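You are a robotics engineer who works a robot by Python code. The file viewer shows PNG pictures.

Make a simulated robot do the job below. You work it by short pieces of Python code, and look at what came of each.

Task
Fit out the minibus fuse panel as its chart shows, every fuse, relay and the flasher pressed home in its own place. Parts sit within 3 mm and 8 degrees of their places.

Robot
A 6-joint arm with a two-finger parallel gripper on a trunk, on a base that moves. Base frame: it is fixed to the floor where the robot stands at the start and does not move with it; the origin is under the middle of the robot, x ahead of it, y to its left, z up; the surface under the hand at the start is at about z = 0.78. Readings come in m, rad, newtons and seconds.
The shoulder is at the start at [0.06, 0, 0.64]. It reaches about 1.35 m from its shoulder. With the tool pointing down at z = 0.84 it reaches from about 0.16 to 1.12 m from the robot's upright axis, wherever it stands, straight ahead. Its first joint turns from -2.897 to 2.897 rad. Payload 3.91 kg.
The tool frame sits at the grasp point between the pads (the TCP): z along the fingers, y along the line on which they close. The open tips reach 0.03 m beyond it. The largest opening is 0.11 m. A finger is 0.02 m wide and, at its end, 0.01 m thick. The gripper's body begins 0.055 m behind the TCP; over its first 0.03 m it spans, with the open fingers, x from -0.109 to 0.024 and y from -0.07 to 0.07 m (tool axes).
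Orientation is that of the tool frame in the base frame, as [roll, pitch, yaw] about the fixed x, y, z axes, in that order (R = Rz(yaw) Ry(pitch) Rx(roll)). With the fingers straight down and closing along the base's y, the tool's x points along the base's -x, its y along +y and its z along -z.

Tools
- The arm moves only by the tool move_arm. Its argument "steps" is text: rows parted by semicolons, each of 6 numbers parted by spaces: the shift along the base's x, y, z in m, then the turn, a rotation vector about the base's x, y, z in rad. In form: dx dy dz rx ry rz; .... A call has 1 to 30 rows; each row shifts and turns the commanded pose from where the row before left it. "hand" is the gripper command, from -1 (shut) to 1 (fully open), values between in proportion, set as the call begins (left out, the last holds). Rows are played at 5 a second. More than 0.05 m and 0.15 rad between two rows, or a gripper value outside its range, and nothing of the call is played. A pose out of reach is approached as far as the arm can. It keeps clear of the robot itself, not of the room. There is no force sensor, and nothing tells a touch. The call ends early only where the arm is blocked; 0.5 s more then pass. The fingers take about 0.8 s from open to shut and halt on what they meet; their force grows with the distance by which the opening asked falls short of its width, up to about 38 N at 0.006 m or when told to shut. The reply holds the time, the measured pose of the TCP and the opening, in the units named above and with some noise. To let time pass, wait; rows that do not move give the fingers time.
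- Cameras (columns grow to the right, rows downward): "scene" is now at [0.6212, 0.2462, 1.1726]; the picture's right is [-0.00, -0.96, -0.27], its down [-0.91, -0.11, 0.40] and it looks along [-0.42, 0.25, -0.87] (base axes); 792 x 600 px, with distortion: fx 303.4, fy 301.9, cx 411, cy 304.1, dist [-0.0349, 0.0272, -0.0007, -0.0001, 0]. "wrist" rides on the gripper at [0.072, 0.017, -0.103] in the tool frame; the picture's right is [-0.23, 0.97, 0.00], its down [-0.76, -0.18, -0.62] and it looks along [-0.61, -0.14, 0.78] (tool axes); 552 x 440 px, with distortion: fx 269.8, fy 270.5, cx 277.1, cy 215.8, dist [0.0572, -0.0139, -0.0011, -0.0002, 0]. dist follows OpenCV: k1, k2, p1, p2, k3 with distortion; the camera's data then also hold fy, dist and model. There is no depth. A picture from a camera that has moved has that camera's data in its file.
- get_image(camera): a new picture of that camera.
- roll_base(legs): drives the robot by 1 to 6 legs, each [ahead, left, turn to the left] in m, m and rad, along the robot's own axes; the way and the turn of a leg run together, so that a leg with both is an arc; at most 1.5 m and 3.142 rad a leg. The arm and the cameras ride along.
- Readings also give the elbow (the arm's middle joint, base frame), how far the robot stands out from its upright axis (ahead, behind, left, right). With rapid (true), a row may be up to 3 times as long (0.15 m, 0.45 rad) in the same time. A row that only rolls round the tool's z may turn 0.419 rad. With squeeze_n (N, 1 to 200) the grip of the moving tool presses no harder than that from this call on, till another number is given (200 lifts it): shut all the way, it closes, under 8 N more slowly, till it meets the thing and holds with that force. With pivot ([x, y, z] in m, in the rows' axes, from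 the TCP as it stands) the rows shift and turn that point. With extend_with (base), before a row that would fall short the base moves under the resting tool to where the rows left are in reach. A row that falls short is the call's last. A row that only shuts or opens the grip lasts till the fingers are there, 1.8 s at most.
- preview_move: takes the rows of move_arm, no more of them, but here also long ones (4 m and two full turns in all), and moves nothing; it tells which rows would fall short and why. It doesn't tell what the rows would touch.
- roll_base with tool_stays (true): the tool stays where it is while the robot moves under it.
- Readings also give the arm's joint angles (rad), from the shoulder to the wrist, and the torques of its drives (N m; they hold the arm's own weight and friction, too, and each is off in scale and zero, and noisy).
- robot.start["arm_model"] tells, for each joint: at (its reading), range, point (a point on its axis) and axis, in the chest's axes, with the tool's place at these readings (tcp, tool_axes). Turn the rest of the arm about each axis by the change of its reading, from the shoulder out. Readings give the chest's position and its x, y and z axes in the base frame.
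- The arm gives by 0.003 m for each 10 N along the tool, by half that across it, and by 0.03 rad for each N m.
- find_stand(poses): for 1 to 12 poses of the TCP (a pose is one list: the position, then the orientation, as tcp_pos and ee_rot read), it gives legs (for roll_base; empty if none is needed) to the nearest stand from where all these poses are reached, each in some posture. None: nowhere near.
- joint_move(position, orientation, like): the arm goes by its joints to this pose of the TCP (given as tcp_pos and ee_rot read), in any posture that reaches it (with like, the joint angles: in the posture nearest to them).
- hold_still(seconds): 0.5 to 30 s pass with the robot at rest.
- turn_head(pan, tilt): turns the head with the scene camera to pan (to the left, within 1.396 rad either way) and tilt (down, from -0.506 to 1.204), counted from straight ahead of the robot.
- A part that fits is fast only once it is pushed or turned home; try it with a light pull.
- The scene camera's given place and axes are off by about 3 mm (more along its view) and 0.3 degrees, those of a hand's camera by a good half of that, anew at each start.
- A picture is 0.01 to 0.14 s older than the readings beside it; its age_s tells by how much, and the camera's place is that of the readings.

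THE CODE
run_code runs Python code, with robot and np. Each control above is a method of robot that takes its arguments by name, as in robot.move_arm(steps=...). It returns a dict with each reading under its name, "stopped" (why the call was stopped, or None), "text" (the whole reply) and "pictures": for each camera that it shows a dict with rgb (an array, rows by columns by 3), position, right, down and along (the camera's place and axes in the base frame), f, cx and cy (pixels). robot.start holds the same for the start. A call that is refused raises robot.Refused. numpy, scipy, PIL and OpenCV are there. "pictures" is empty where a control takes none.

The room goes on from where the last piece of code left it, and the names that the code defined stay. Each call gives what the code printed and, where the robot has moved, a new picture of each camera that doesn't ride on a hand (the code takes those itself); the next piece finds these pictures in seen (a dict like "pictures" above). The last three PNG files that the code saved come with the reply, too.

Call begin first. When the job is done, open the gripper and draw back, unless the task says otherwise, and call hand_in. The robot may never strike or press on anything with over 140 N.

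Request:
begin()

```text
The code runs in /workdir/runs/start0.
t: 0.0
tcp_pos: [0.5503, 0.2213, 1.1311]
ee_rot: [-3.142, -0.001, -3.141]
opening: 0.1102
joint angles: [-0.424, -0.084, 0.0, 1.55, 0.002, 1.674, 0.424]
joint torques: [0.12, -11.96, 0.27, -21.48, 0.01, 0.0, 0.01]
elbow: [0.0575, -0.003, 1.2344]
robot x, y, heading: [0.0015, 0.0015, 0.002]
stands out: [0.665, 0.305, 0.305, 0.305]
chest position: [0.0624, -0.0006, 0.6392]
chest axes: [[1.0, 0.0, -0.0024], [0.0, 1.0, -0.0007], [0.0024, 0.0007, 1.0]]
head pan, tilt: [0.272, 0.431]
at 0 s; pictures: scene
```

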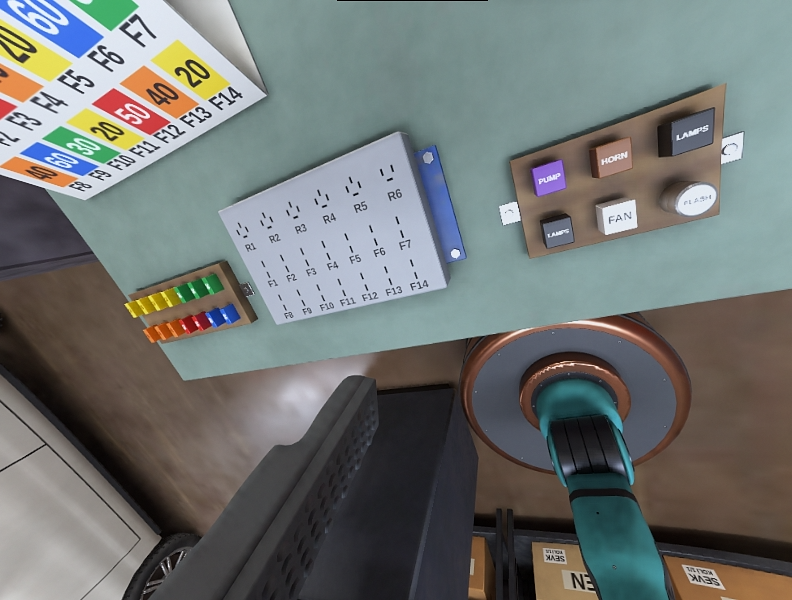

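```python
import pprint
s=robot.start
for k,v in s.items():
    if k!='pictures': print(k, v)
for k,v in s['pictures'].items():
    print(k,{a:b for a,b in v.items() if a!='rgb'})
r=robot.get_image(camera='wrist')
for k,v in r.items():
    if k!='pictures': print(k, v)
for k,v in r['pictures'].items():
    print(k,{a:b for a,b in v.items() if a!='rgb'})
from PIL import Image
Image.fromarray(r['pictures']['wrist']['rgb']).save('w.png')
```

```text
stopped None
text t: 0.0
tcp_pos: [0.5503, 0.2213, 1.1311]
ee_rot: [-3.142, -0.001, -3.141]
opening: 0.1102
joint angles: [-0.424, -0.084, 0.0, 1.55, 0.002, 1.674, 0.424]
joint torques: [0.12, -11.96, 0.27, -21.48, 0.01, 0.0, 0.01]
elbow: [0.0575, -0.003, 1.2344]
robot x, y, heading: [0.0015, 0.0015, 0.002]
stands out: [0.665, 0.305, 0.305, 0.305]
chest position: [0.0624, -0.0006, 0.6392]
chest axes: [[1.0, 0.0, -0.0024], [0.0, 1.0, -0.0007], [0.0024, 0.0007, 1.0]]
head pan, tilt: [0.272, 0.431]
t 0.0
tcp_pos [0.5503, 0.2213, 1.1311]
ee_rot [-3.142, -0.001, -3.141]
opening 0.1102
joint angles [-0.424, -0.084, 0.0, 1.55, 0.002, 1.674, 0.424]
joint torques [0.12, -11.96, 0.27, -21.48, 0.01, 0.0, 0.01]
elbow [0.0575, -0.003, 1.2344]
robot x, y, heading [0.0015, 0.0015, 0.002]
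stands out [0.665, 0.305, 0.305, 0.305]
chest position [0.0624, -0.0006, 0.6392]
chest axes [[1.0, 0.0, -0.0024], [0.0, 1.0, -0.0007], [0.0024, 0.0007, 1.0]]
head pan, tilt [0.272, 0.431]
arm_model {'at': [-0.42377, -0.08447, 0.0, 1.5495, 0.00105, 1.67395, 0.42394], 'range': [[-2.86234, 2.86234], [-1.46608, 2.05949], [0.0, 0.0], [0.03491, 2.56563], [-2.86234, 2.86234], [-2.00713, 2.00713], [-3.00197, 3.00197]], 'point': [[-0.0012, -0.0003, -0.1493], [-0.0016, -0.0004, 0.0007], [-0.0157, -0.0067, 0.1778], [-0.0066, -0.0025, 0.5952], [0.1475, 0.0671, 0.6602], [0.4847, 0.2192, 0.7004], [0.485, 0.2194, 0.6304]], 'axis': [[0.0024, 0.0007, -1.0], [-0.4113, 0.9115, -0.0004], [0.0, 0.0, 0.0], [-0.4113, 0.9115, -0.0004], [0.9062, 0.4089, 0.1082], [-0.4114, 0.9115, 0.0007], [0.0044, 0.0027, -1.0]], 'slides': [False, False, False, False, False, False, False], 'tcp': [0.4856, 0.2198, 0.4954], 'tool_axes': [[-1.0, 0.0, -0.0044], [0.0, 1.0, 0.0027], [0.0044, 0.0027, -1.0]]}
scene {'position': array([0.6212, 0.2462, 1.1726]), 'right': array([-1.000e-04, -9.626e-01, -2.709e-01]), 'down': array([-0.9082, -0.1133,  0.403 ]), 'along': array([-0.4186,  0.2461, -0.8742]), 'f': 303.4, 'cx': 411.0, 'cy': 304.1, 'fy': 301.9, 'dist': array([-0.0349,  0.0272, -0.0007, -0.0001,  0.    ]), 'model': 'radial', 'age_s': 0.03}
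wrist {'position': array([0.4789, 0.2381, 1.235 ]), 'right': array([0.2272, 0.9738, 0.0019]), 'down': array([ 0.7616, -0.1789,  0.6229]), 'along': array([ 0.607 , -0.14  , -0.7823]), 'f': 269.8, 'cx': 277.1, 'cy': 215.8, 'fy': 270.5, 'dist': array([ 0.0572, -0.0139, -0.0011, -0.0002,  0.    ]), 'model': 'radial', 'age_s': 0.026}
stopped None
text taken
taken 
wrist {'position': array([0.4789, 0.2381, 1.235 ]), 'right': array([0.2272, 0.9738, 0.0019]), 'down': array([ 0.7616, -0.1789,  0.6229]), 'along': array([ 0.607 , -0.14  , -0.7823]), 'f': 269.8, 'cx': 277.1, 'cy': 215.8, 'fy': 270.5, 'dist': array([ 0.0572, -0.0139, -0.0011, -0.0002,  0.    ]), 'model': 'radial', 'age_s': 0.026}
at 0 s; pictures: w.png
```

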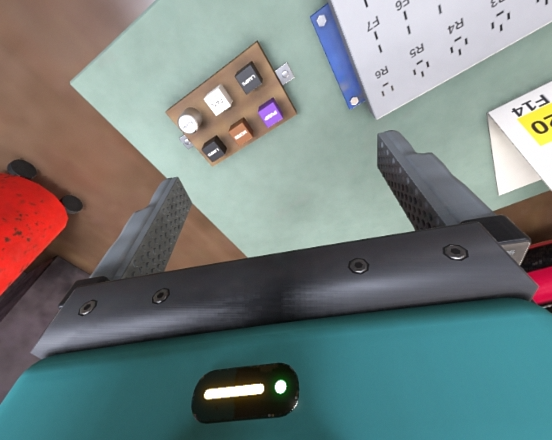

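```python
import cv2, numpy as np
from scipy.spatial.transform import Rotation as Rot
from PIL import Image
np.set_printoptions(precision=4,suppress=True,linewidth=160)
def show(r):
    print(r['text'])
    for k,v in r['pictures'].items():
        print(k,{a:b for a,b in v.items() if a in('position','right','down','along')})
r=robot.move_arm(steps="0 0 0.03 0 0 0")
show(r)
```

```text
t: 1.6
tcp_pos: [0.55, 0.2217, 1.162]
ee_rot: [-3.14, -0.003, -3.141]
opening: 0.1102
joint angles: [-0.426, -0.075, 0.0, 1.482, 0.0, 1.733, 0.426]
joint torques: [-0.73, -11.95, 0.1, -21.15, -0.15, 0.1, 0.04]
elbow: [0.0615, 0.0011, 1.2373]
joints allow a turn about the tool's z of: [2.443, -3.316]
robot x, y, heading: [0.0015, 0.0015, 0.002]
stands out: [0.663, 0.305, 0.305, 0.305]
chest position: [0.0624, -0.0006, 0.6392]
chest axes: [[1.0, 0.0, -0.0024], [0.0, 1.0, -0.0007], [0.0024, 0.0007, 1.0]]
head pan, tilt: [0.272, 0.431]
at 2 s; pictures: scene
```

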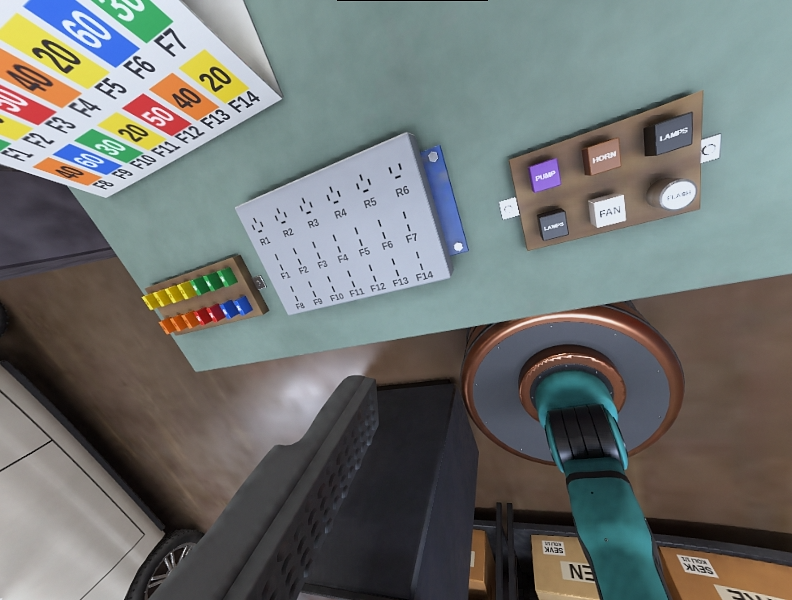

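```python
def caminfo(v): return {a:b for a,b in v.items() if a in('position','right','down','along')}
print(caminfo(seen['scene']))
r=robot.turn_head(pan=0.0,tilt=0.431)
show(r)
r2=robot.get_image(camera='scene'); show(r2)
```

```text
{'position': array([0.6198, 0.2462, 1.2036]), 'right': array([-0.0003, -0.9628, -0.2702]), 'down': array([-0.9078, -0.1131,  0.404 ]), 'along': array([-0.4195,  0.2454, -0.8739])}
t: 2.7
tcp_pos: [0.5502, 0.2215, 1.1617]
ee_rot: [-3.14, -0.003, -3.141]
opening: 0.1102
joint angles: [-0.424, -0.075, 0.0, 1.482, 0.0, 1.733, 0.424]
joint torques: [0.06, -11.97, 0.41, -21.08, -0.17, -0.02, 0.08]
elbow: [0.0615, 0.0011, 1.2373]
robot x, y, heading: [0.0015, 0.0015, 0.002]
stands out: [0.663, 0.305, 0.305, 0.305]
chest position: [0.0624, -0.0006, 0.6392]
chest axes: [[1.0, 0.0, -0.0025], [0.0, 1.0, -0.0007], [0.0025, 0.0007, 1.0]]
head pan, tilt: [0.003, 0.431]
taken
scene {'position': array([0.6201, 0.2213, 1.1999]), 'right': array([ 0.    , -1.    , -0.0033]), 'down': array([-0.9077, -0.0014,  0.4196]), 'along': array([-0.4196,  0.003 , -0.9077])}
at 3 s; pictures: scene
```

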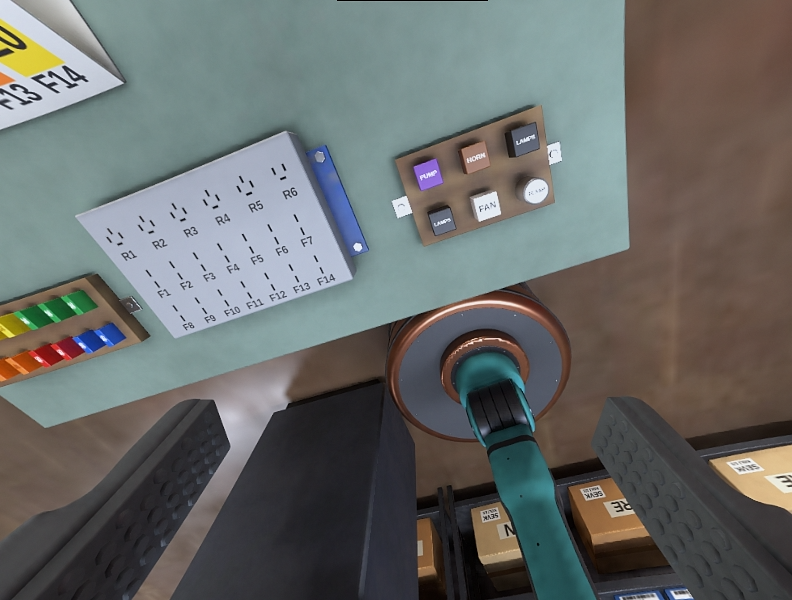

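```python
def Kd(c):
    K=np.array([[c['f'],0,c['cx']],[0,c.get('fy',c['f']),c['cy']],[0,0,1.]]); return K,np.array(c['dist'],float)
def Rc(c): 
    M=np.array([c['right'],c['down'],c['along']],float).T
    u,s,vt=np.linalg.svd(M); return u@vt
def rays(c,uv):
    K,d=Kd(c); uv=np.array(uv,float).reshape(-1,1,2)
    n=cv2.undistortPointsIter(uv,K,d,None,None,(cv2.TERM_CRITERIA_COUNT|cv2.TERM_CRITERIA_EPS,50,1e-10)).reshape(-1,2)
    v=np.c_[n,np.ones(len(n))]@Rc(c).T
    return v/np.linalg.norm(v,axis=1,keepdims=True)
def onz(c,uv,z):
    v=rays(c,uv); p=np.array(c['position']); t=(z-p[2])/v[:,2]
    return p+v*t[:,None]
def proj(c,P):
    K,d=Kd(c); P=np.array(P,float).reshape(-1,3); Q=(P-np.array(c['position']))@Rc(c)
    uv,_=cv2.projectPoints(Q,np.zeros(3),np.zeros(3),K,d); return uv.reshape(-1,2)
def tri(obs):
    A=np.zeros((3,3));b=np.zeros(3)
    for c,uv in obs:
        v=rays(c,uv)[0]; M=np.eye(3)-np.outer(v,v); A+=M; b+=M@np.array(c['position'])
    P=np.linalg.solve(A,b)
    return P,[float(np.linalg.norm(proj(c,P)[0]-np.array(uv))) for c,uv in obs]
def save(img,name,scale=1,box=None):
    if isinstance(img,dict): img=img['rgb']
    if box is not None: img=img[box[1]:box[3],box[0]:box[2]]
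    if scale!=1: img=cv2.resize(img,None,fx=scale,fy=scale,interpolation=cv2.INTER_CUBIC)
    Image.fromarray(img).save(name)
c0=robot.start['pictures']['scene']; c1=r2['pictures']['scene']
print(onz(c1,[[627,248],[46,427]],0.78))
print('panel',onz(c1,[[76,214],[289,131],[352,276],[177,337]],0.81))
print('relay',onz(c1,[[396,157],[539,105],[554,202],[424,245]],0.80))
print('fuse',onz(c0,[[130,295],[222,262],[250,318],[155,342]],0.80))
print('chart',onz(c0,[[267,96],[85,198]],0.78))
```

```text
[[ 0.5142 -0.083   0.78  ]
 [ 0.171   0.902   0.78  ]]
panel [[0.5633 0.6405 0.81  ]
 [0.6559 0.3603 0.81  ]
 [0.482  0.3028 0.81  ]
 [0.384  0.5767 0.81  ]]
relay [[0.6292 0.2405 0.8   ]
 [0.6823 0.0792 0.8   ]
 [0.5782 0.042  0.8   ]
 [0.5225 0.2053 0.8   ]]
fuse [[0.3908 0.9229 0.8   ]
 [0.4786 0.6712 0.8   ]
 [0.3795 0.6424 0.8   ]
 [0.2848 0.9091 0.8   ]]
chart [[0.7029 0.5475 0.78  ]
 [0.5669 0.9613 0.78  ]]
at 3 s; pictures: none, as the robot has not moved
```

```python
r=robot.turn_head(pan=0.85,tilt=-0.1)
c=robot.get_image(camera='scene')['pictures']['scene']; print(caminfo(c))
```

```text
{'position': array([0.6688, 0.2864, 1.2345]), 'right': array([-0.001 , -0.6604, -0.7509]), 'down': array([-0.9952,  0.0742, -0.0639]), 'along': array([ 0.0979,  0.7473, -0.6573])}
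at 4 s; pictures: scene
```

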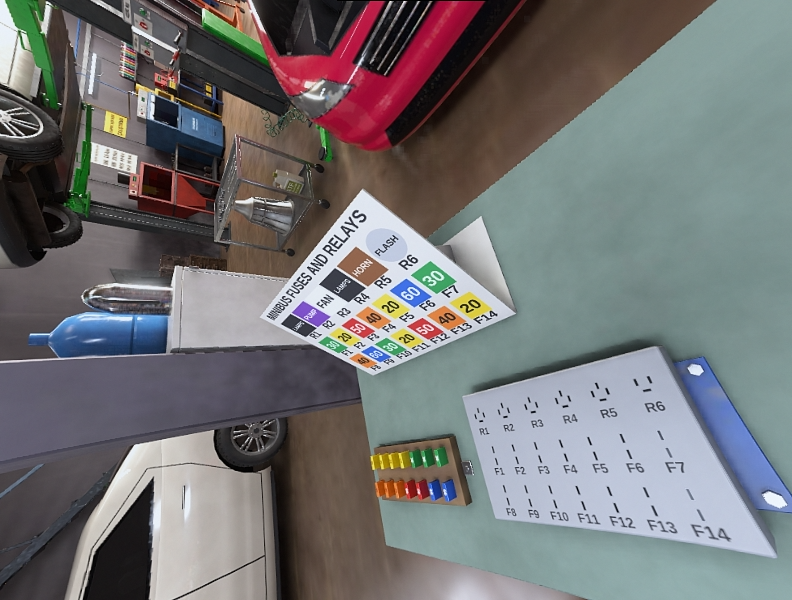

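```python
cA=c
save(cv2.rotate(cA['rgb'][170:400,240:540],cv2.ROTATE_90_CLOCKWISE),'chart.png',3)
robot.turn_head(pan=1.1,tilt=0.7)
cB=robot.get_image(camera='scene')['pictures']['scene']; print(caminfo(cB)); save(cB,'b.png')
robot.turn_head(pan=0.3,tilt=1.1)
cC=robot.get_image(camera='scene')['pictures']['scene']; print(caminfo(cC))
```

```text
{'position': array([0.5963, 0.2968, 1.2536]), 'right': array([-0.0012, -0.4531, -0.8915]), 'down': array([-0.7651, -0.5736,  0.2926]), 'along': array([-0.644 ,  0.6824, -0.346 ])}
{'position': array([0.5888, 0.2857, 1.2432]), 'right': array([-0.0011, -0.6031, -0.7977]), 'down': array([-0.7038, -0.5662,  0.4291]), 'along': array([-0.7104,  0.5619, -0.4238])}
at 7 s; pictures: scene, chart.png, b.png
```

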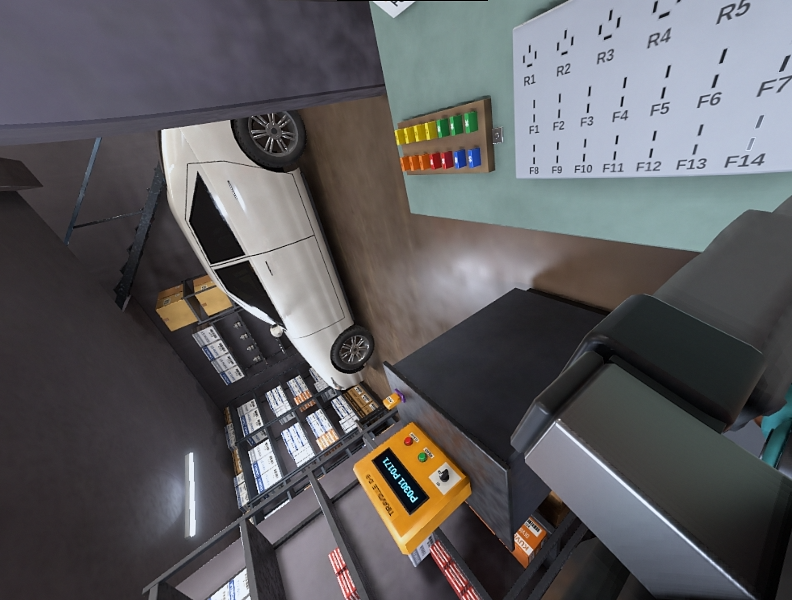

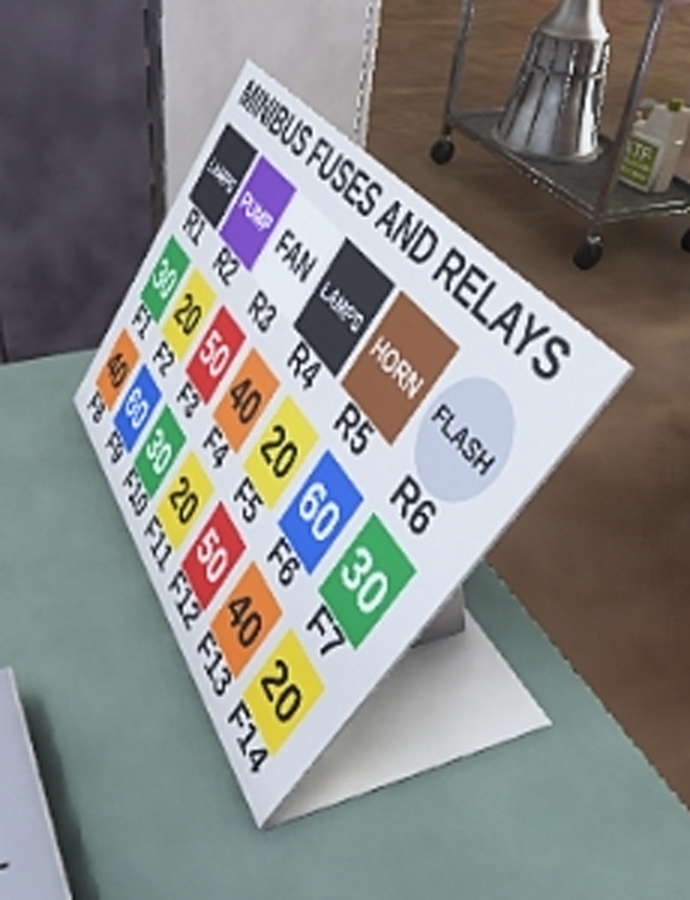

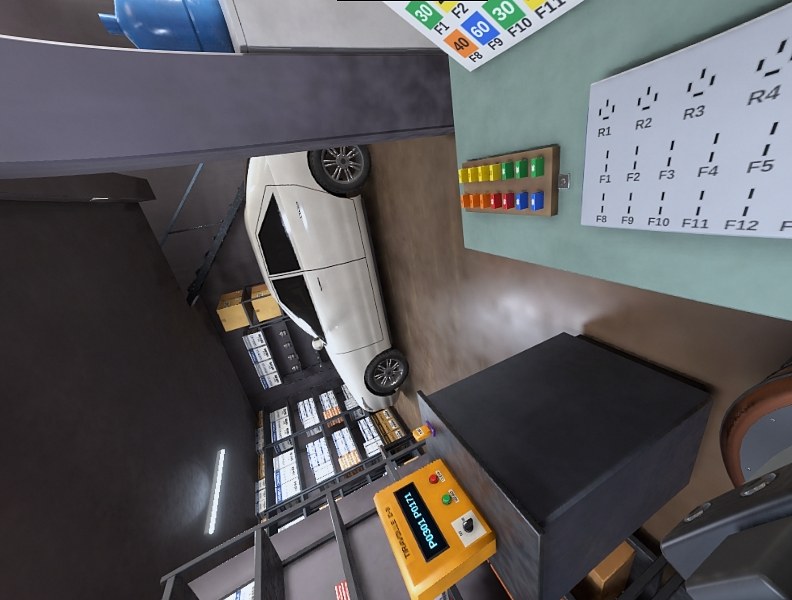

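```python
r=robot.hold_still(seconds=0.5); print(r['text'])
r=robot.turn_head(pan=0.0,tilt=0.431); print(r['text'], r['stopped'])
fl=onz(cB,[[565,333],[712,392]],0.0); print(fl)
for uv,f in zip([[420,391],[540,532]],fl):
    v=rays(cB,uv)[0]; p=cB['position']; t=np.dot(f[:2]-p[:2],v[:2])/np.dot(v[:2],v[:2]); print(p+t*v)
print(onz(cB,[[463,248],[452,130],[449,52]],0.78))
# chart top corners
```

```text
t: 7.5
tcp_pos: [0.5502, 0.2215, 1.1618]
ee_rot: [-3.14, -0.003, -3.141]
opening: 0.1102
joint angles: [-0.424, -0.075, 0.0, 1.482, 0.0, 1.733, 0.424]
joint torques: [0.16, -12.34, 0.54, -21.03, -0.03, 0.03, -0.02]
elbow: [0.0615, 0.0011, 1.2373]
robot x, y, heading: [0.0015, 0.0015, 0.002]
stands out: [0.65, 0.305, 0.313, 0.305]
chest position: [0.0624, -0.0006, 0.6392]
chest axes: [[1.0, 0.0, -0.0025], [0.0, 1.0, -0.0007], [0.0025, 0.0007, 1.0]]
head pan, tilt: [0.923, 0.789]
t: 9.3
tcp_pos: [0.5502, 0.2215, 1.1618]
ee_rot: [-3.14, -0.003, -3.141]
opening: 0.1102
joint angles: [-0.424, -0.075, 0.0, 1.482, 0.0, 1.733, 0.424]
joint torques: [-0.72, -11.63, 0.48, -21.06, -0.16, 0.0, -0.01]
elbow: [0.0615, 0.0011, 1.2373]
robot x, y, heading: [0.0015, 0.0015, 0.002]
stands out: [0.663, 0.305, 0.305, 0.305]
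chest position: [0.0624, -0.0006, 0.6392]
chest axes: [[1.0, 0.0, -0.0025], [0.0, 1.0, -0.0007], [0.0025, 0.0007, 1.0]]
head pan, tilt: [0.0, 0.431] None
[[-0.5679  0.937   0.    ]
 [-0.3518  0.3636  0.    ]]
[-0.5517  0.9647  0.8713]
[-0.3529  0.3345  0.8629]
[[0.167  0.9054 0.78  ]
 [0.4481 1.0055 0.78  ]
 [0.5968 1.041  0.78  ]]
at 9 s; pictures: scene
```

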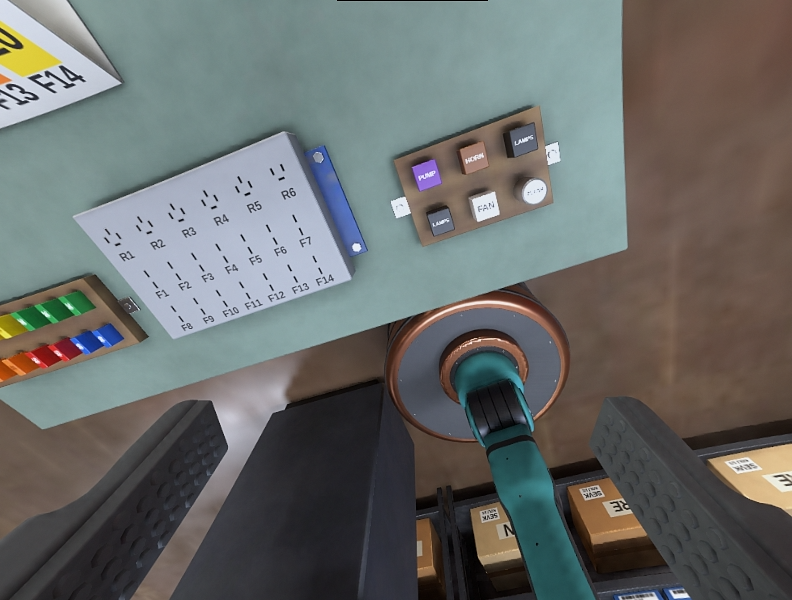

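```python
import pickle
TH=np.radians(18.5)
def Rz(a): return Rot.from_rotvec([0,0,a]).as_matrix()
R0=np.diag([-1.,1,-1])
def Rtool(yaw): return Rz(yaw)@R0
def T2B(u,v,z): return Rz(TH)@np.array([u,v,z],float)
def B2T(p): return np.array(p,float)@Rz(TH)
last=r
def pose_of(r): return np.array(r['tcp_pos'],float), Rot.from_euler('xyz',r['ee_rot']).as_matrix()
def rd(n=1):
    global last
    ps=[];Rs=[]
    for i in range(n):
        last=robot.hold_still(seconds=0.5); p,R=pose_of(last); ps.append(p);Rs.append(R)
    return np.mean(ps,0),Rot.from_matrix(np.array(Rs)).mean().as_matrix()
def rows(dp,dr,step=0.04,rstep=0.12):
    n=int(max(1,np.ceil(np.linalg.norm(dp)/step-1e-9),np.ceil(np.linalg.norm(dr)/rstep-1e-9)))
    return [np.r_[dp/n,dr/n]]*n
def play(rs,**kw):
    global last
    for i in range(0,len(rs),30):
        last=robot.move_arm(steps='; '.join(' '.join('%.6f'%x for x in r) for r in rs[i:i+30]),**kw)
        if last['stopped']: print('STOPPED',last['stopped']); break
    return last
def goto(p,R,step=0.04,rstep=0.12,**kw):
    p0,R0_=pose_of(last)
    return play(rows(np.array(p)-p0,Rot.from_matrix(R@R0_.T).as_rotvec(),step,rstep),**kw)
SH=[]
def snap(tag,cams=('scene','wrist'),n=2):
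    p,R=rd(n); d={'tag':tag,'p':p,'R':R,'head':last['head pan, tilt'],'open':last['opening'],'q':last['joint angles']}
    for cam in cams: d[cam]=robot.get_image(camera=cam)['pictures'][cam]
    SH.append(d); return d
r=goto(T2B(0.66,0.28,1.02),Rtool(TH)); print(r['text'])
d=snap('panel0'); save(d['wrist'],'w.png',1.5); save(d['scene'],'s.png',2,(150,50,650,450))
print(B2T(d['p']))
```

```text
t: 11.5
tcp_pos: [0.5355, 0.4739, 1.0217]
ee_rot: [3.138, 0.003, -2.823]
opening: 0.1102
joint angles: [-0.784, 0.122, 0.0, 1.522, 0.002, 1.492, 0.464]
joint torques: [-0.28, -19.76, 0.52, -21.09, 0.0, -0.02, -0.07]
elbow: [0.1454, 0.0814, 1.2228]
joints allow a turn about the tool's z of: [2.443, -3.316]
robot x, y, heading: [0.0015, 0.0015, 0.002]
stands out: [0.654, 0.305, 0.544, 0.305]
chest position: [0.0625, 0.001, 0.6407]
chest axes: [[1.0, -0.0001, -0.0028], [0.0001, 1.0, -0.0018], [0.0028, 0.0018, 1.0]]
head pan, tilt: [0.0, 0.431]
[0.6582 0.2792 1.0205]
at 12 s; pictures: scene, w.png, s.png
```

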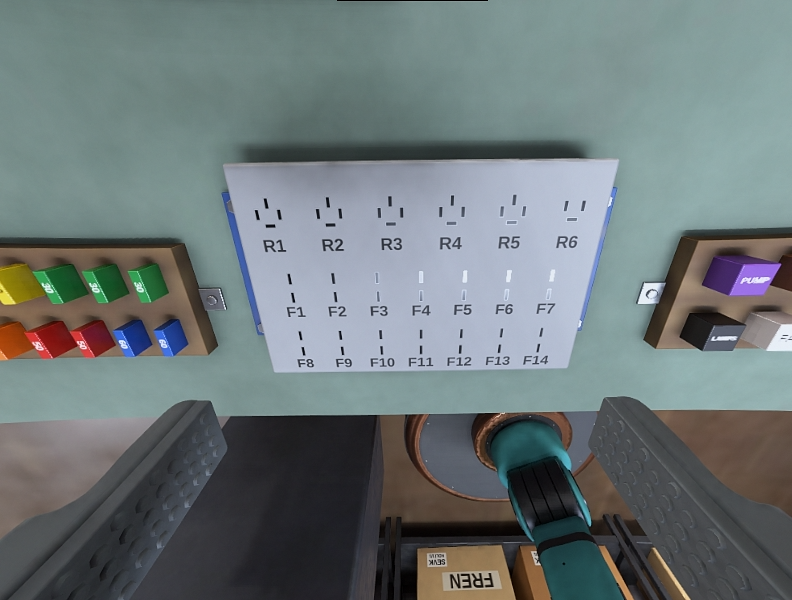

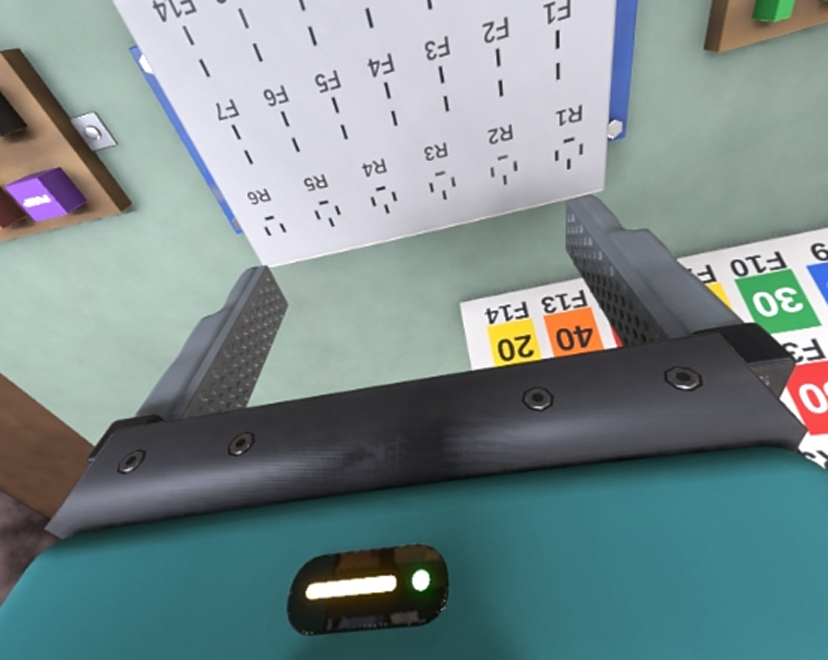

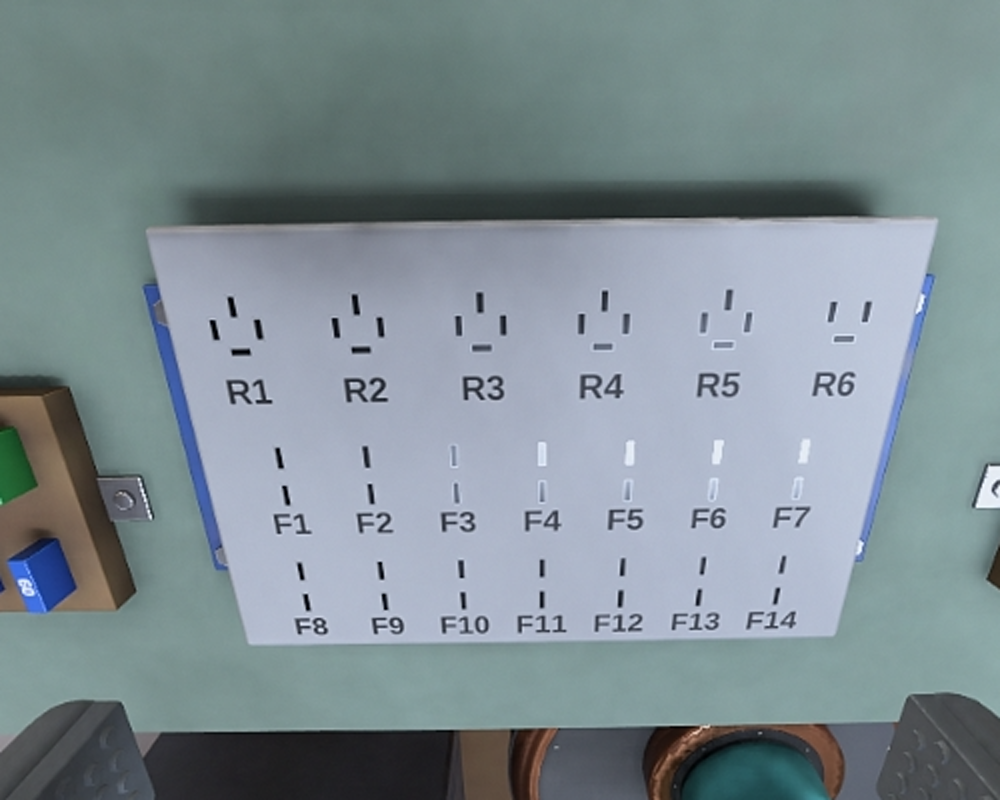

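```python
r=goto(T2B(0.66,0.14,1.02),Rtool(TH)); d1=snap('p1')
r=goto(T2B(0.58,0.36,1.02),Rtool(TH)); d2=snap('p2')
save(d1['scene'],'s1.png');save(d2['scene'],'s2.png'); save(d2['wrist'],'w2.png',1.5)
```

```text
at 17 s; pictures: scene, s1.png, s2.png, w2.png
```

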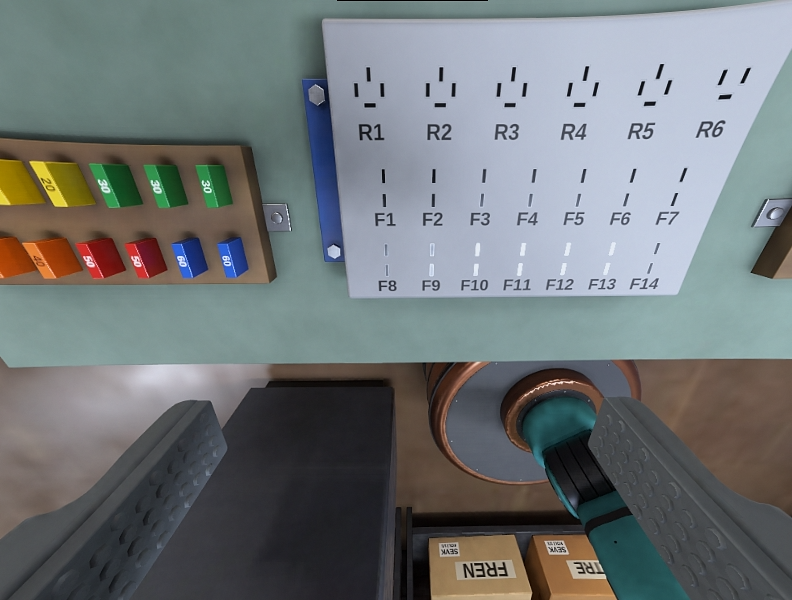

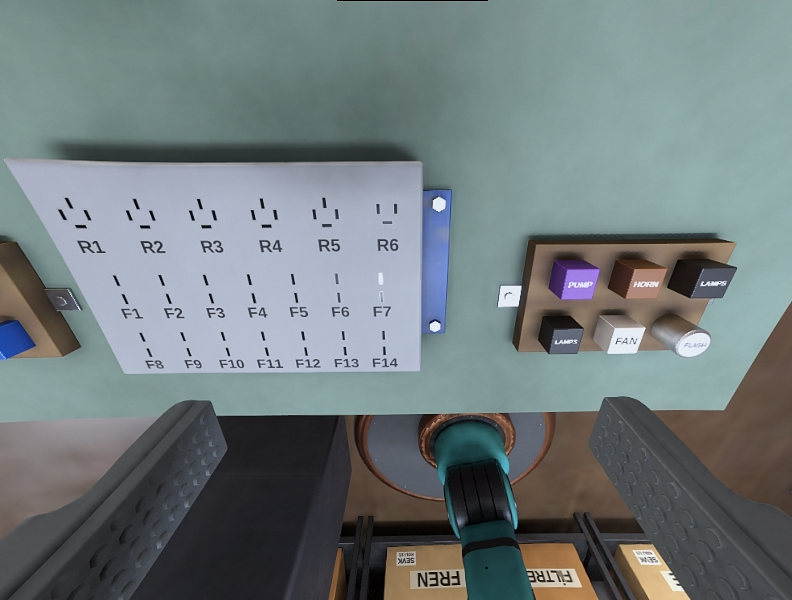

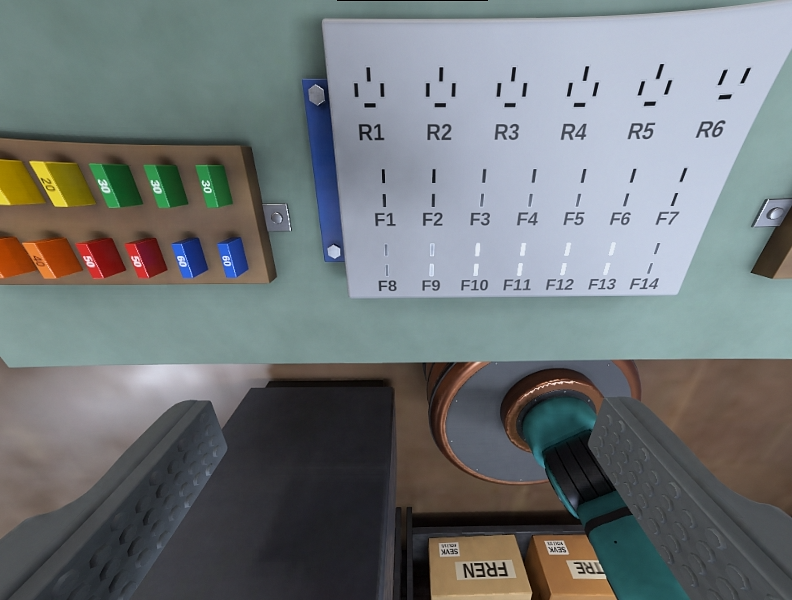

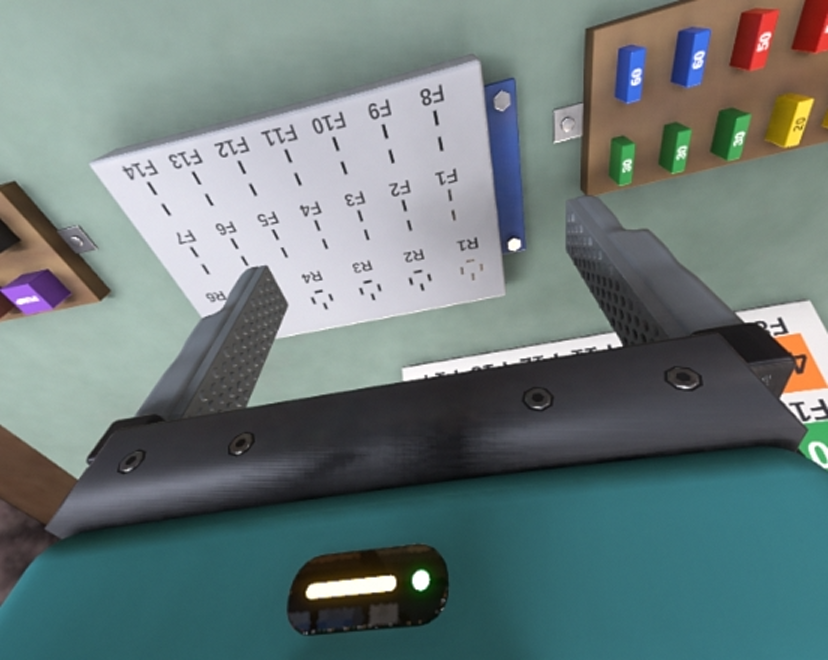

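```python
a,b,c=d['scene'],d1['scene'],d2['scene']
pts={'TL':[(223,164),(4,158),(322,18)],'BL':[(274,372),(124,373),(351,296)],'BR':[(568,367),(419,370),(678,293)],'TR':[(619,159),(421,162),None],
'R1b':[(270.5,226),(80.5,226.5),(370,105)],'R6b':[(572,219.5),(387.5,222.5),(725,97)],'F8a':[(300.5,335.5),(143,337.5),(386,250)],'F14a':[(541.5,332.5),(385,335.5),(657.5,248.5)],
'boltL':[(211.5,299.5),(62,300),(276.5,217.5)],'boltR':[(652,294),(508,296),(774,212)]}
for k,v in pts.items():
    P,e=tri([(cc,uv) for cc,uv in zip((a,b,c),v) if uv]); print(k,B2T(P),np.round(e,1))
```

```text
TL [0.7315 0.4129 0.8248] [0.6 0.8 0.5]
BL [0.5527 0.4094 0.8277] [0.2 0.6 0.5]
BR [0.5535 0.1311 0.8219] [0.7 0.9 1.1]
TR [0.7336 0.1323 0.8217] [0.2 0.2]
R1b [0.6882 0.3867 0.8267] [0.7 0.6 0.5]
R6b [0.6916 0.1571 0.8221] [0.5 0.4 0.6]
F8a [0.5911 0.3792 0.8258] [0.6 1.  0.7]
F14a [0.5919 0.1626 0.8219] [0.2 1.  1. ]
boltL [0.6107 0.4765 0.789 ] [0.3 0.3 0. ]
boltR [0.6137 0.0428 0.7831] [1.2 0.3 1.7]
at 17 s; pictures: none, as the robot has not moved
```

```python
def Rpose(yaw,pitch=0,roll=0):
    # pitch about table v axis, roll about table u axis, yaw relative to table
    return Rz(TH)@Rot.from_euler('xy',[roll,pitch]).as_matrix()@Rz(yaw)@R0
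views=[(0.64,0.27,0.95,0,0,0),(0.62,0.34,0.93,0,0,0),(0.62,0.20,0.93,0,0,0),(0.68,0.20,0.93,0,0,0),(0.68,0.34,0.93,0,0,0),
(0.64,0.27,0.96,0.7,0,0),(0.64,0.27,0.96,1.5,0,0),(0.64,0.27,0.96,-0.7,0,0),(0.64,0.27,0.96,-1.5,0,0),
(0.62,0.27,0.97,0,-0.3,0),(0.68,0.27,0.97,0,0.25,0),(0.64,0.25,0.97,0,0,0.3),(0.64,0.29,0.97,0,0,-0.3)]
for v in views:
    r=goto(T2B(*v[:3]),Rpose(*v[3:]))
    if r['stopped']: break
    dd=snap('cal'); print(B2T(dd['p']), Rot.from_matrix(dd['R']@Rpose(*v[3:]).T).as_rotvec(), dd['q'])
r=goto(T2B(0.64,0.27,0.97),Rpose(0))
def sheet(ims,name,cols=3,scale=0.5):
    ims=[cv2.resize(i,None,fx=scale,fy=scale,interpolation=cv2.INTER_AREA if scale<1 else cv2.INTER_CUBIC) for i in ims]
    h=max(i.shape[0] for i in ims); w=max(i.shape[1] for i in ims)
    rws=(len(ims)+cols-1)//cols; S=np.zeros((rws*h,cols*w,3),np.uint8)
    for k,i in enumerate(ims): S[k//cols*h:k//cols*h+i.shape[0],k%cols*w:k%cols*w+i.shape[1]]=i
    Image.fromarray(S).save(name)
sheet([s['scene']['rgb'] for s in SH],'sh.png',4,0.45); sheet([s['wrist']['rgb'] for s in SH],'wh.png',4,0.6)
```

```text
[0.6411 0.2699 0.95  ] [ 0.0021 -0.0014 -0.0043] [-0.784, 0.094, 0.0, 1.686, -0.002, 1.354, 0.464]
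[0.6196 0.3395 0.9275] [ 0.0009 -0.0008  0.0007] [-0.892, 0.126, 0.0, 1.688, 0.0, 1.325, 0.565]
[0.6185 0.1994 0.9316] [ 0.0034 -0.002   0.0027] [-0.695, 0.021, 0.0, 1.805, 0.0, 1.312, 0.368]
[0.6814 0.1991 0.9287] [-0.0013  0.0027  0.0027] [-0.66, 0.119, 0.0, 1.695, 0.002, 1.328, 0.333]
[0.6791 0.3415 0.9312] [-0.0028  0.0033 -0.0073] [-0.848, 0.215, 0.0, 1.569, 0.002, 1.358, 0.532]
[0.6415 0.2678 0.9585] [-0.0002 -0.0003 -0.0023] [-0.782, 0.093, 0.0, 1.669, 0.0, 1.375, -0.239]
[0.6387 0.2718 0.9608] [-0.0018 -0.0011  0.0037] [-0.787, 0.093, 0.0, 1.667, 0.0, 1.381, -1.04]
[0.6399 0.269  0.9617] [ 0.0007 -0.0024  0.0025] [-0.784, 0.093, 0.0, 1.667, -0.002, 1.379, 1.159]
[0.6403 0.2701 0.9596] [-0.0035  0.0057 -0.0005] [-0.784, 0.096, 0.0, 1.665, 0.0, 1.382, 1.962]
[0.6194 0.2691 0.9699] [ 0.0084  0.0007 -0.0007] [-0.843, -0.028, 0.0, 1.803, -0.159, 1.1, 0.578]
[0.6803 0.2716 0.9699] [ 0.0009 -0.0008 -0.0044] [-0.73, 0.23, 0.0, 1.487, 0.098, 1.648, 0.407]
[0.639  0.2485 0.9709] [-0.0108 -0.0036 -0.0003] [-0.668, 0.04, 0.0, 1.726, 0.284, 1.283, 0.276]
[0.6414 0.2899 0.9694] [0.0073 0.0077 0.0017] [-0.885, 0.161, 0.0, 1.585, -0.243, 1.555, 0.583]
at 55 s; pictures: scene, sh.png, wh.png
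```

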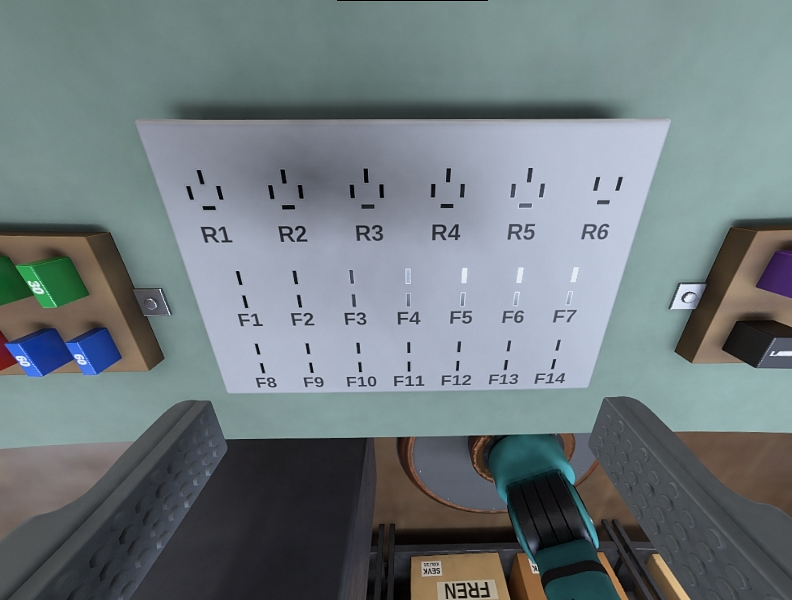

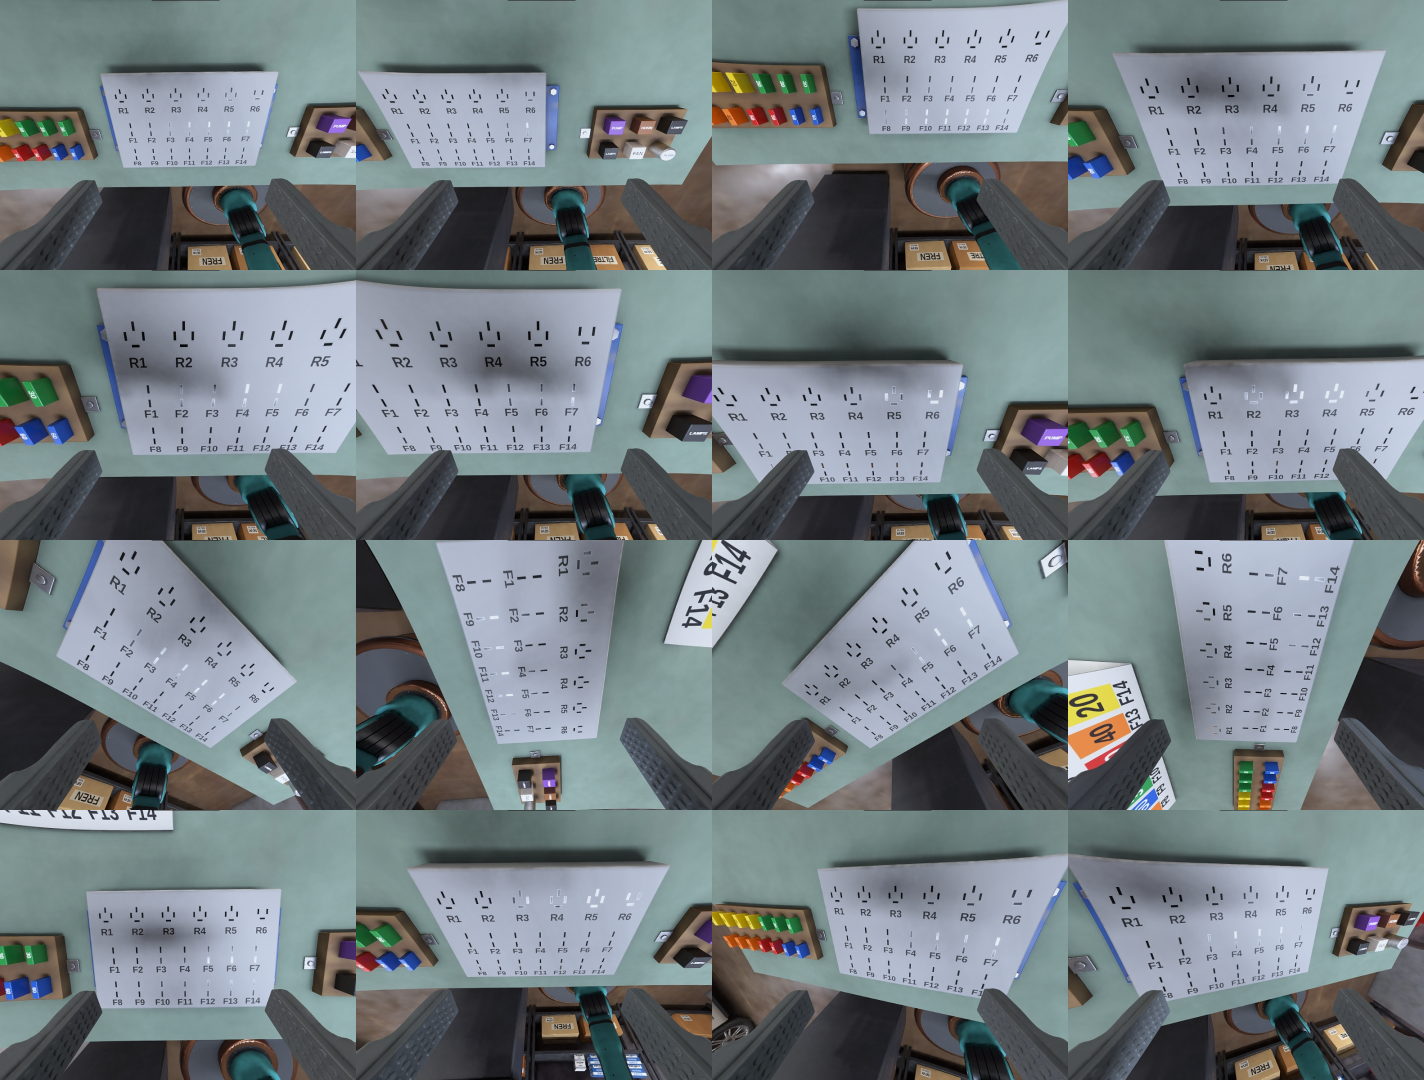

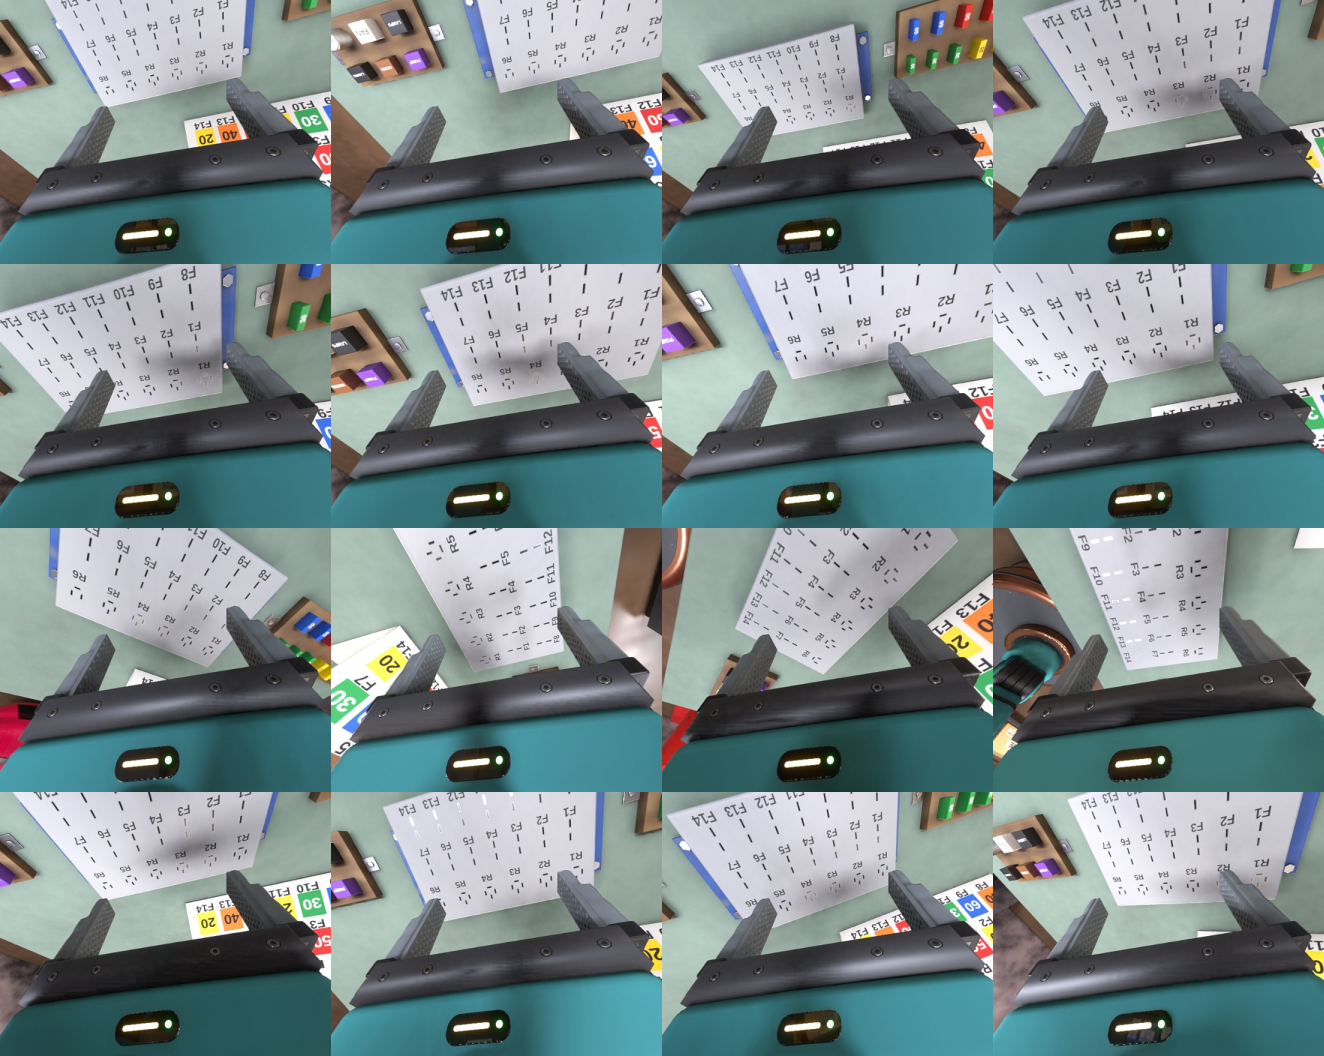

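```python
RES=0.00025
def ortho(c,z,u0,u1,v0,v1,res=RES,interp=cv2.INTER_CUBIC):
    # rows: u decreasing, cols: v decreasing
    us=np.arange(u1,u0,-res); vs=np.arange(v1,v0,-res)
    U,V=np.meshgrid(us,vs,indexing='ij')
    Z=z(U,V) if callable(z) else np.full_like(U,z)
    P=np.stack([U,V,Z],-1).reshape(-1,3)@Rz(TH).T
    Q=(P-c['position'])@Rc(c); x=Q[:,0]/Q[:,2]; y=Q[:,1]/Q[:,2]
    K,dd=Kd(c); r2=x*x+y*y; rad=1+dd[0]*r2+dd[1]*r2*r2+dd[4]*r2**3
    xd=x*rad+2*dd[2]*x*y+dd[3]*(r2+2*x*x); yd=y*rad+dd[2]*(r2+2*y*y)+2*dd[3]*x*y
    mx=K[0,0]*xd+K[0,2]; my=K[1,1]*yd+K[1,2]; bad=(Q[:,2]<0.005)|(r2>4); mx[bad]=-10;my[bad]=-10
    return cv2.remap(c['rgb'],mx.reshape(U.shape).astype(np.float32),my.reshape(U.shape).astype(np.float32),interp)
BOX=(0.54,0.745,0.12,0.425)
o=ortho(SH[12]['scene'],0.824,*BOX); save(o,'o.png')
for s in SH:
    for cam in('scene','wrist'):
        c=s[cam]; 
    print(s['R'].T@(s['scene']['position']-s['p']), s['R'].T@s['scene']['along'], s['R'].T@s['scene']['right'],s['R'].T@(s['wrist']['position']-s['p']), s['R'].T@s['wrist']['along'])
```

```text
[-0.0708 -0.0002 -0.0378] [ 0.4191 -0.0006  0.908 ] [ 0.0007 -1.     -0.001 ] [ 0.0718  0.0175 -0.1031] [-0.6047 -0.1439  0.7834]
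[-0.0713  0.0002 -0.038 ] [ 0.4181 -0.0008  0.9084] [-0.0008 -1.     -0.0005] [ 0.0709  0.018  -0.1033] [-0.6065 -0.1406  0.7825]
[-0.0707 -0.0013 -0.037 ] [0.419  0.0006 0.908 ] [ 0.0002 -1.      0.0006] [ 0.0734  0.0153 -0.1021] [-0.6062 -0.1403  0.7828]
[-0.0698 -0.0006 -0.0368] [ 0.4172 -0.0012  0.9088] [ 0.0005 -0.9999 -0.0016] [ 0.0733  0.0169 -0.1017] [-0.6071 -0.1426  0.7818]
[-0.0694 -0.0005 -0.0387] [ 0.417  -0.0008  0.9089] [-0.0018 -1.     -0.0001] [ 0.072   0.0167 -0.1023] [-0.6077 -0.1406  0.7815]
[-0.0712  0.     -0.0377] [ 0.4188 -0.0018  0.908 ] [ 0.0002 -1.     -0.0022] [ 0.0728  0.0175 -0.1029] [-0.6063 -0.1441  0.7821]
[-0.0703 -0.0003 -0.0383] [0.4171 0.0005 0.9089] [ 0.0005 -1.      0.0003] [ 0.0733  0.0174 -0.1036] [-0.607  -0.1419  0.7819]
[-0.0708 -0.0002 -0.0372] [0.4173 0.0002 0.9088] [-0.0003 -1.      0.0004] [ 0.0726  0.0167 -0.1014] [-0.6077 -0.1389  0.7819]
[-0.0703  0.0011 -0.0385] [ 0.4176 -0.      0.9086] [-0.0008 -1.      0.0003] [ 0.0716  0.0174 -0.103 ] [-0.6074 -0.1404  0.7819]
[-0.0698 -0.0003 -0.0379] [0.4157 0.0019 0.9095] [ 0.0003 -1.      0.002 ] [ 0.0726  0.018  -0.1022] [-0.609  -0.1375  0.7812]
[-0.0705  0.0003 -0.037 ] [ 0.418  -0.002   0.9085] [-0.     -1.     -0.0022] [ 0.0728  0.0177 -0.1017] [-0.6065 -0.1422  0.7823]
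[-0.0705  0.0004 -0.0381] [0.4169 0.0014 0.909 ] [ 0.0006 -1.      0.0013] [ 0.0736  0.017  -0.1021] [-0.6092 -0.1408  0.7806]
[-0.0703  0.0003 -0.0375] [0.4176 0.0002 0.9086] [ 0.001  -0.9999 -0.0002] [ 0.0728  0.0173 -0.1024] [-0.6055 -0.1417  0.7831]
[-0.0702 -0.0013 -0.0378] [ 0.4166 -0.0025  0.9091] [-0.0008 -1.     -0.0024] [ 0.0718  0.0174 -0.1019] [-0.6078 -0.1426  0.7811]
[-0.0713 -0.0003 -0.037 ] [0.4176 0.0004 0.9086] [-0.0004 -1.      0.0006] [ 0.0722  0.0162 -0.102 ] [-0.6067 -0.1401  0.7825]
[-0.0701 -0.0001 -0.0374] [0.4175 0.0008 0.9087] [-0.     -1.      0.0008] [ 0.0732  0.0174 -0.1023] [-0.6078 -0.1399  0.7816]
at 55 s; pictures: o.png
```

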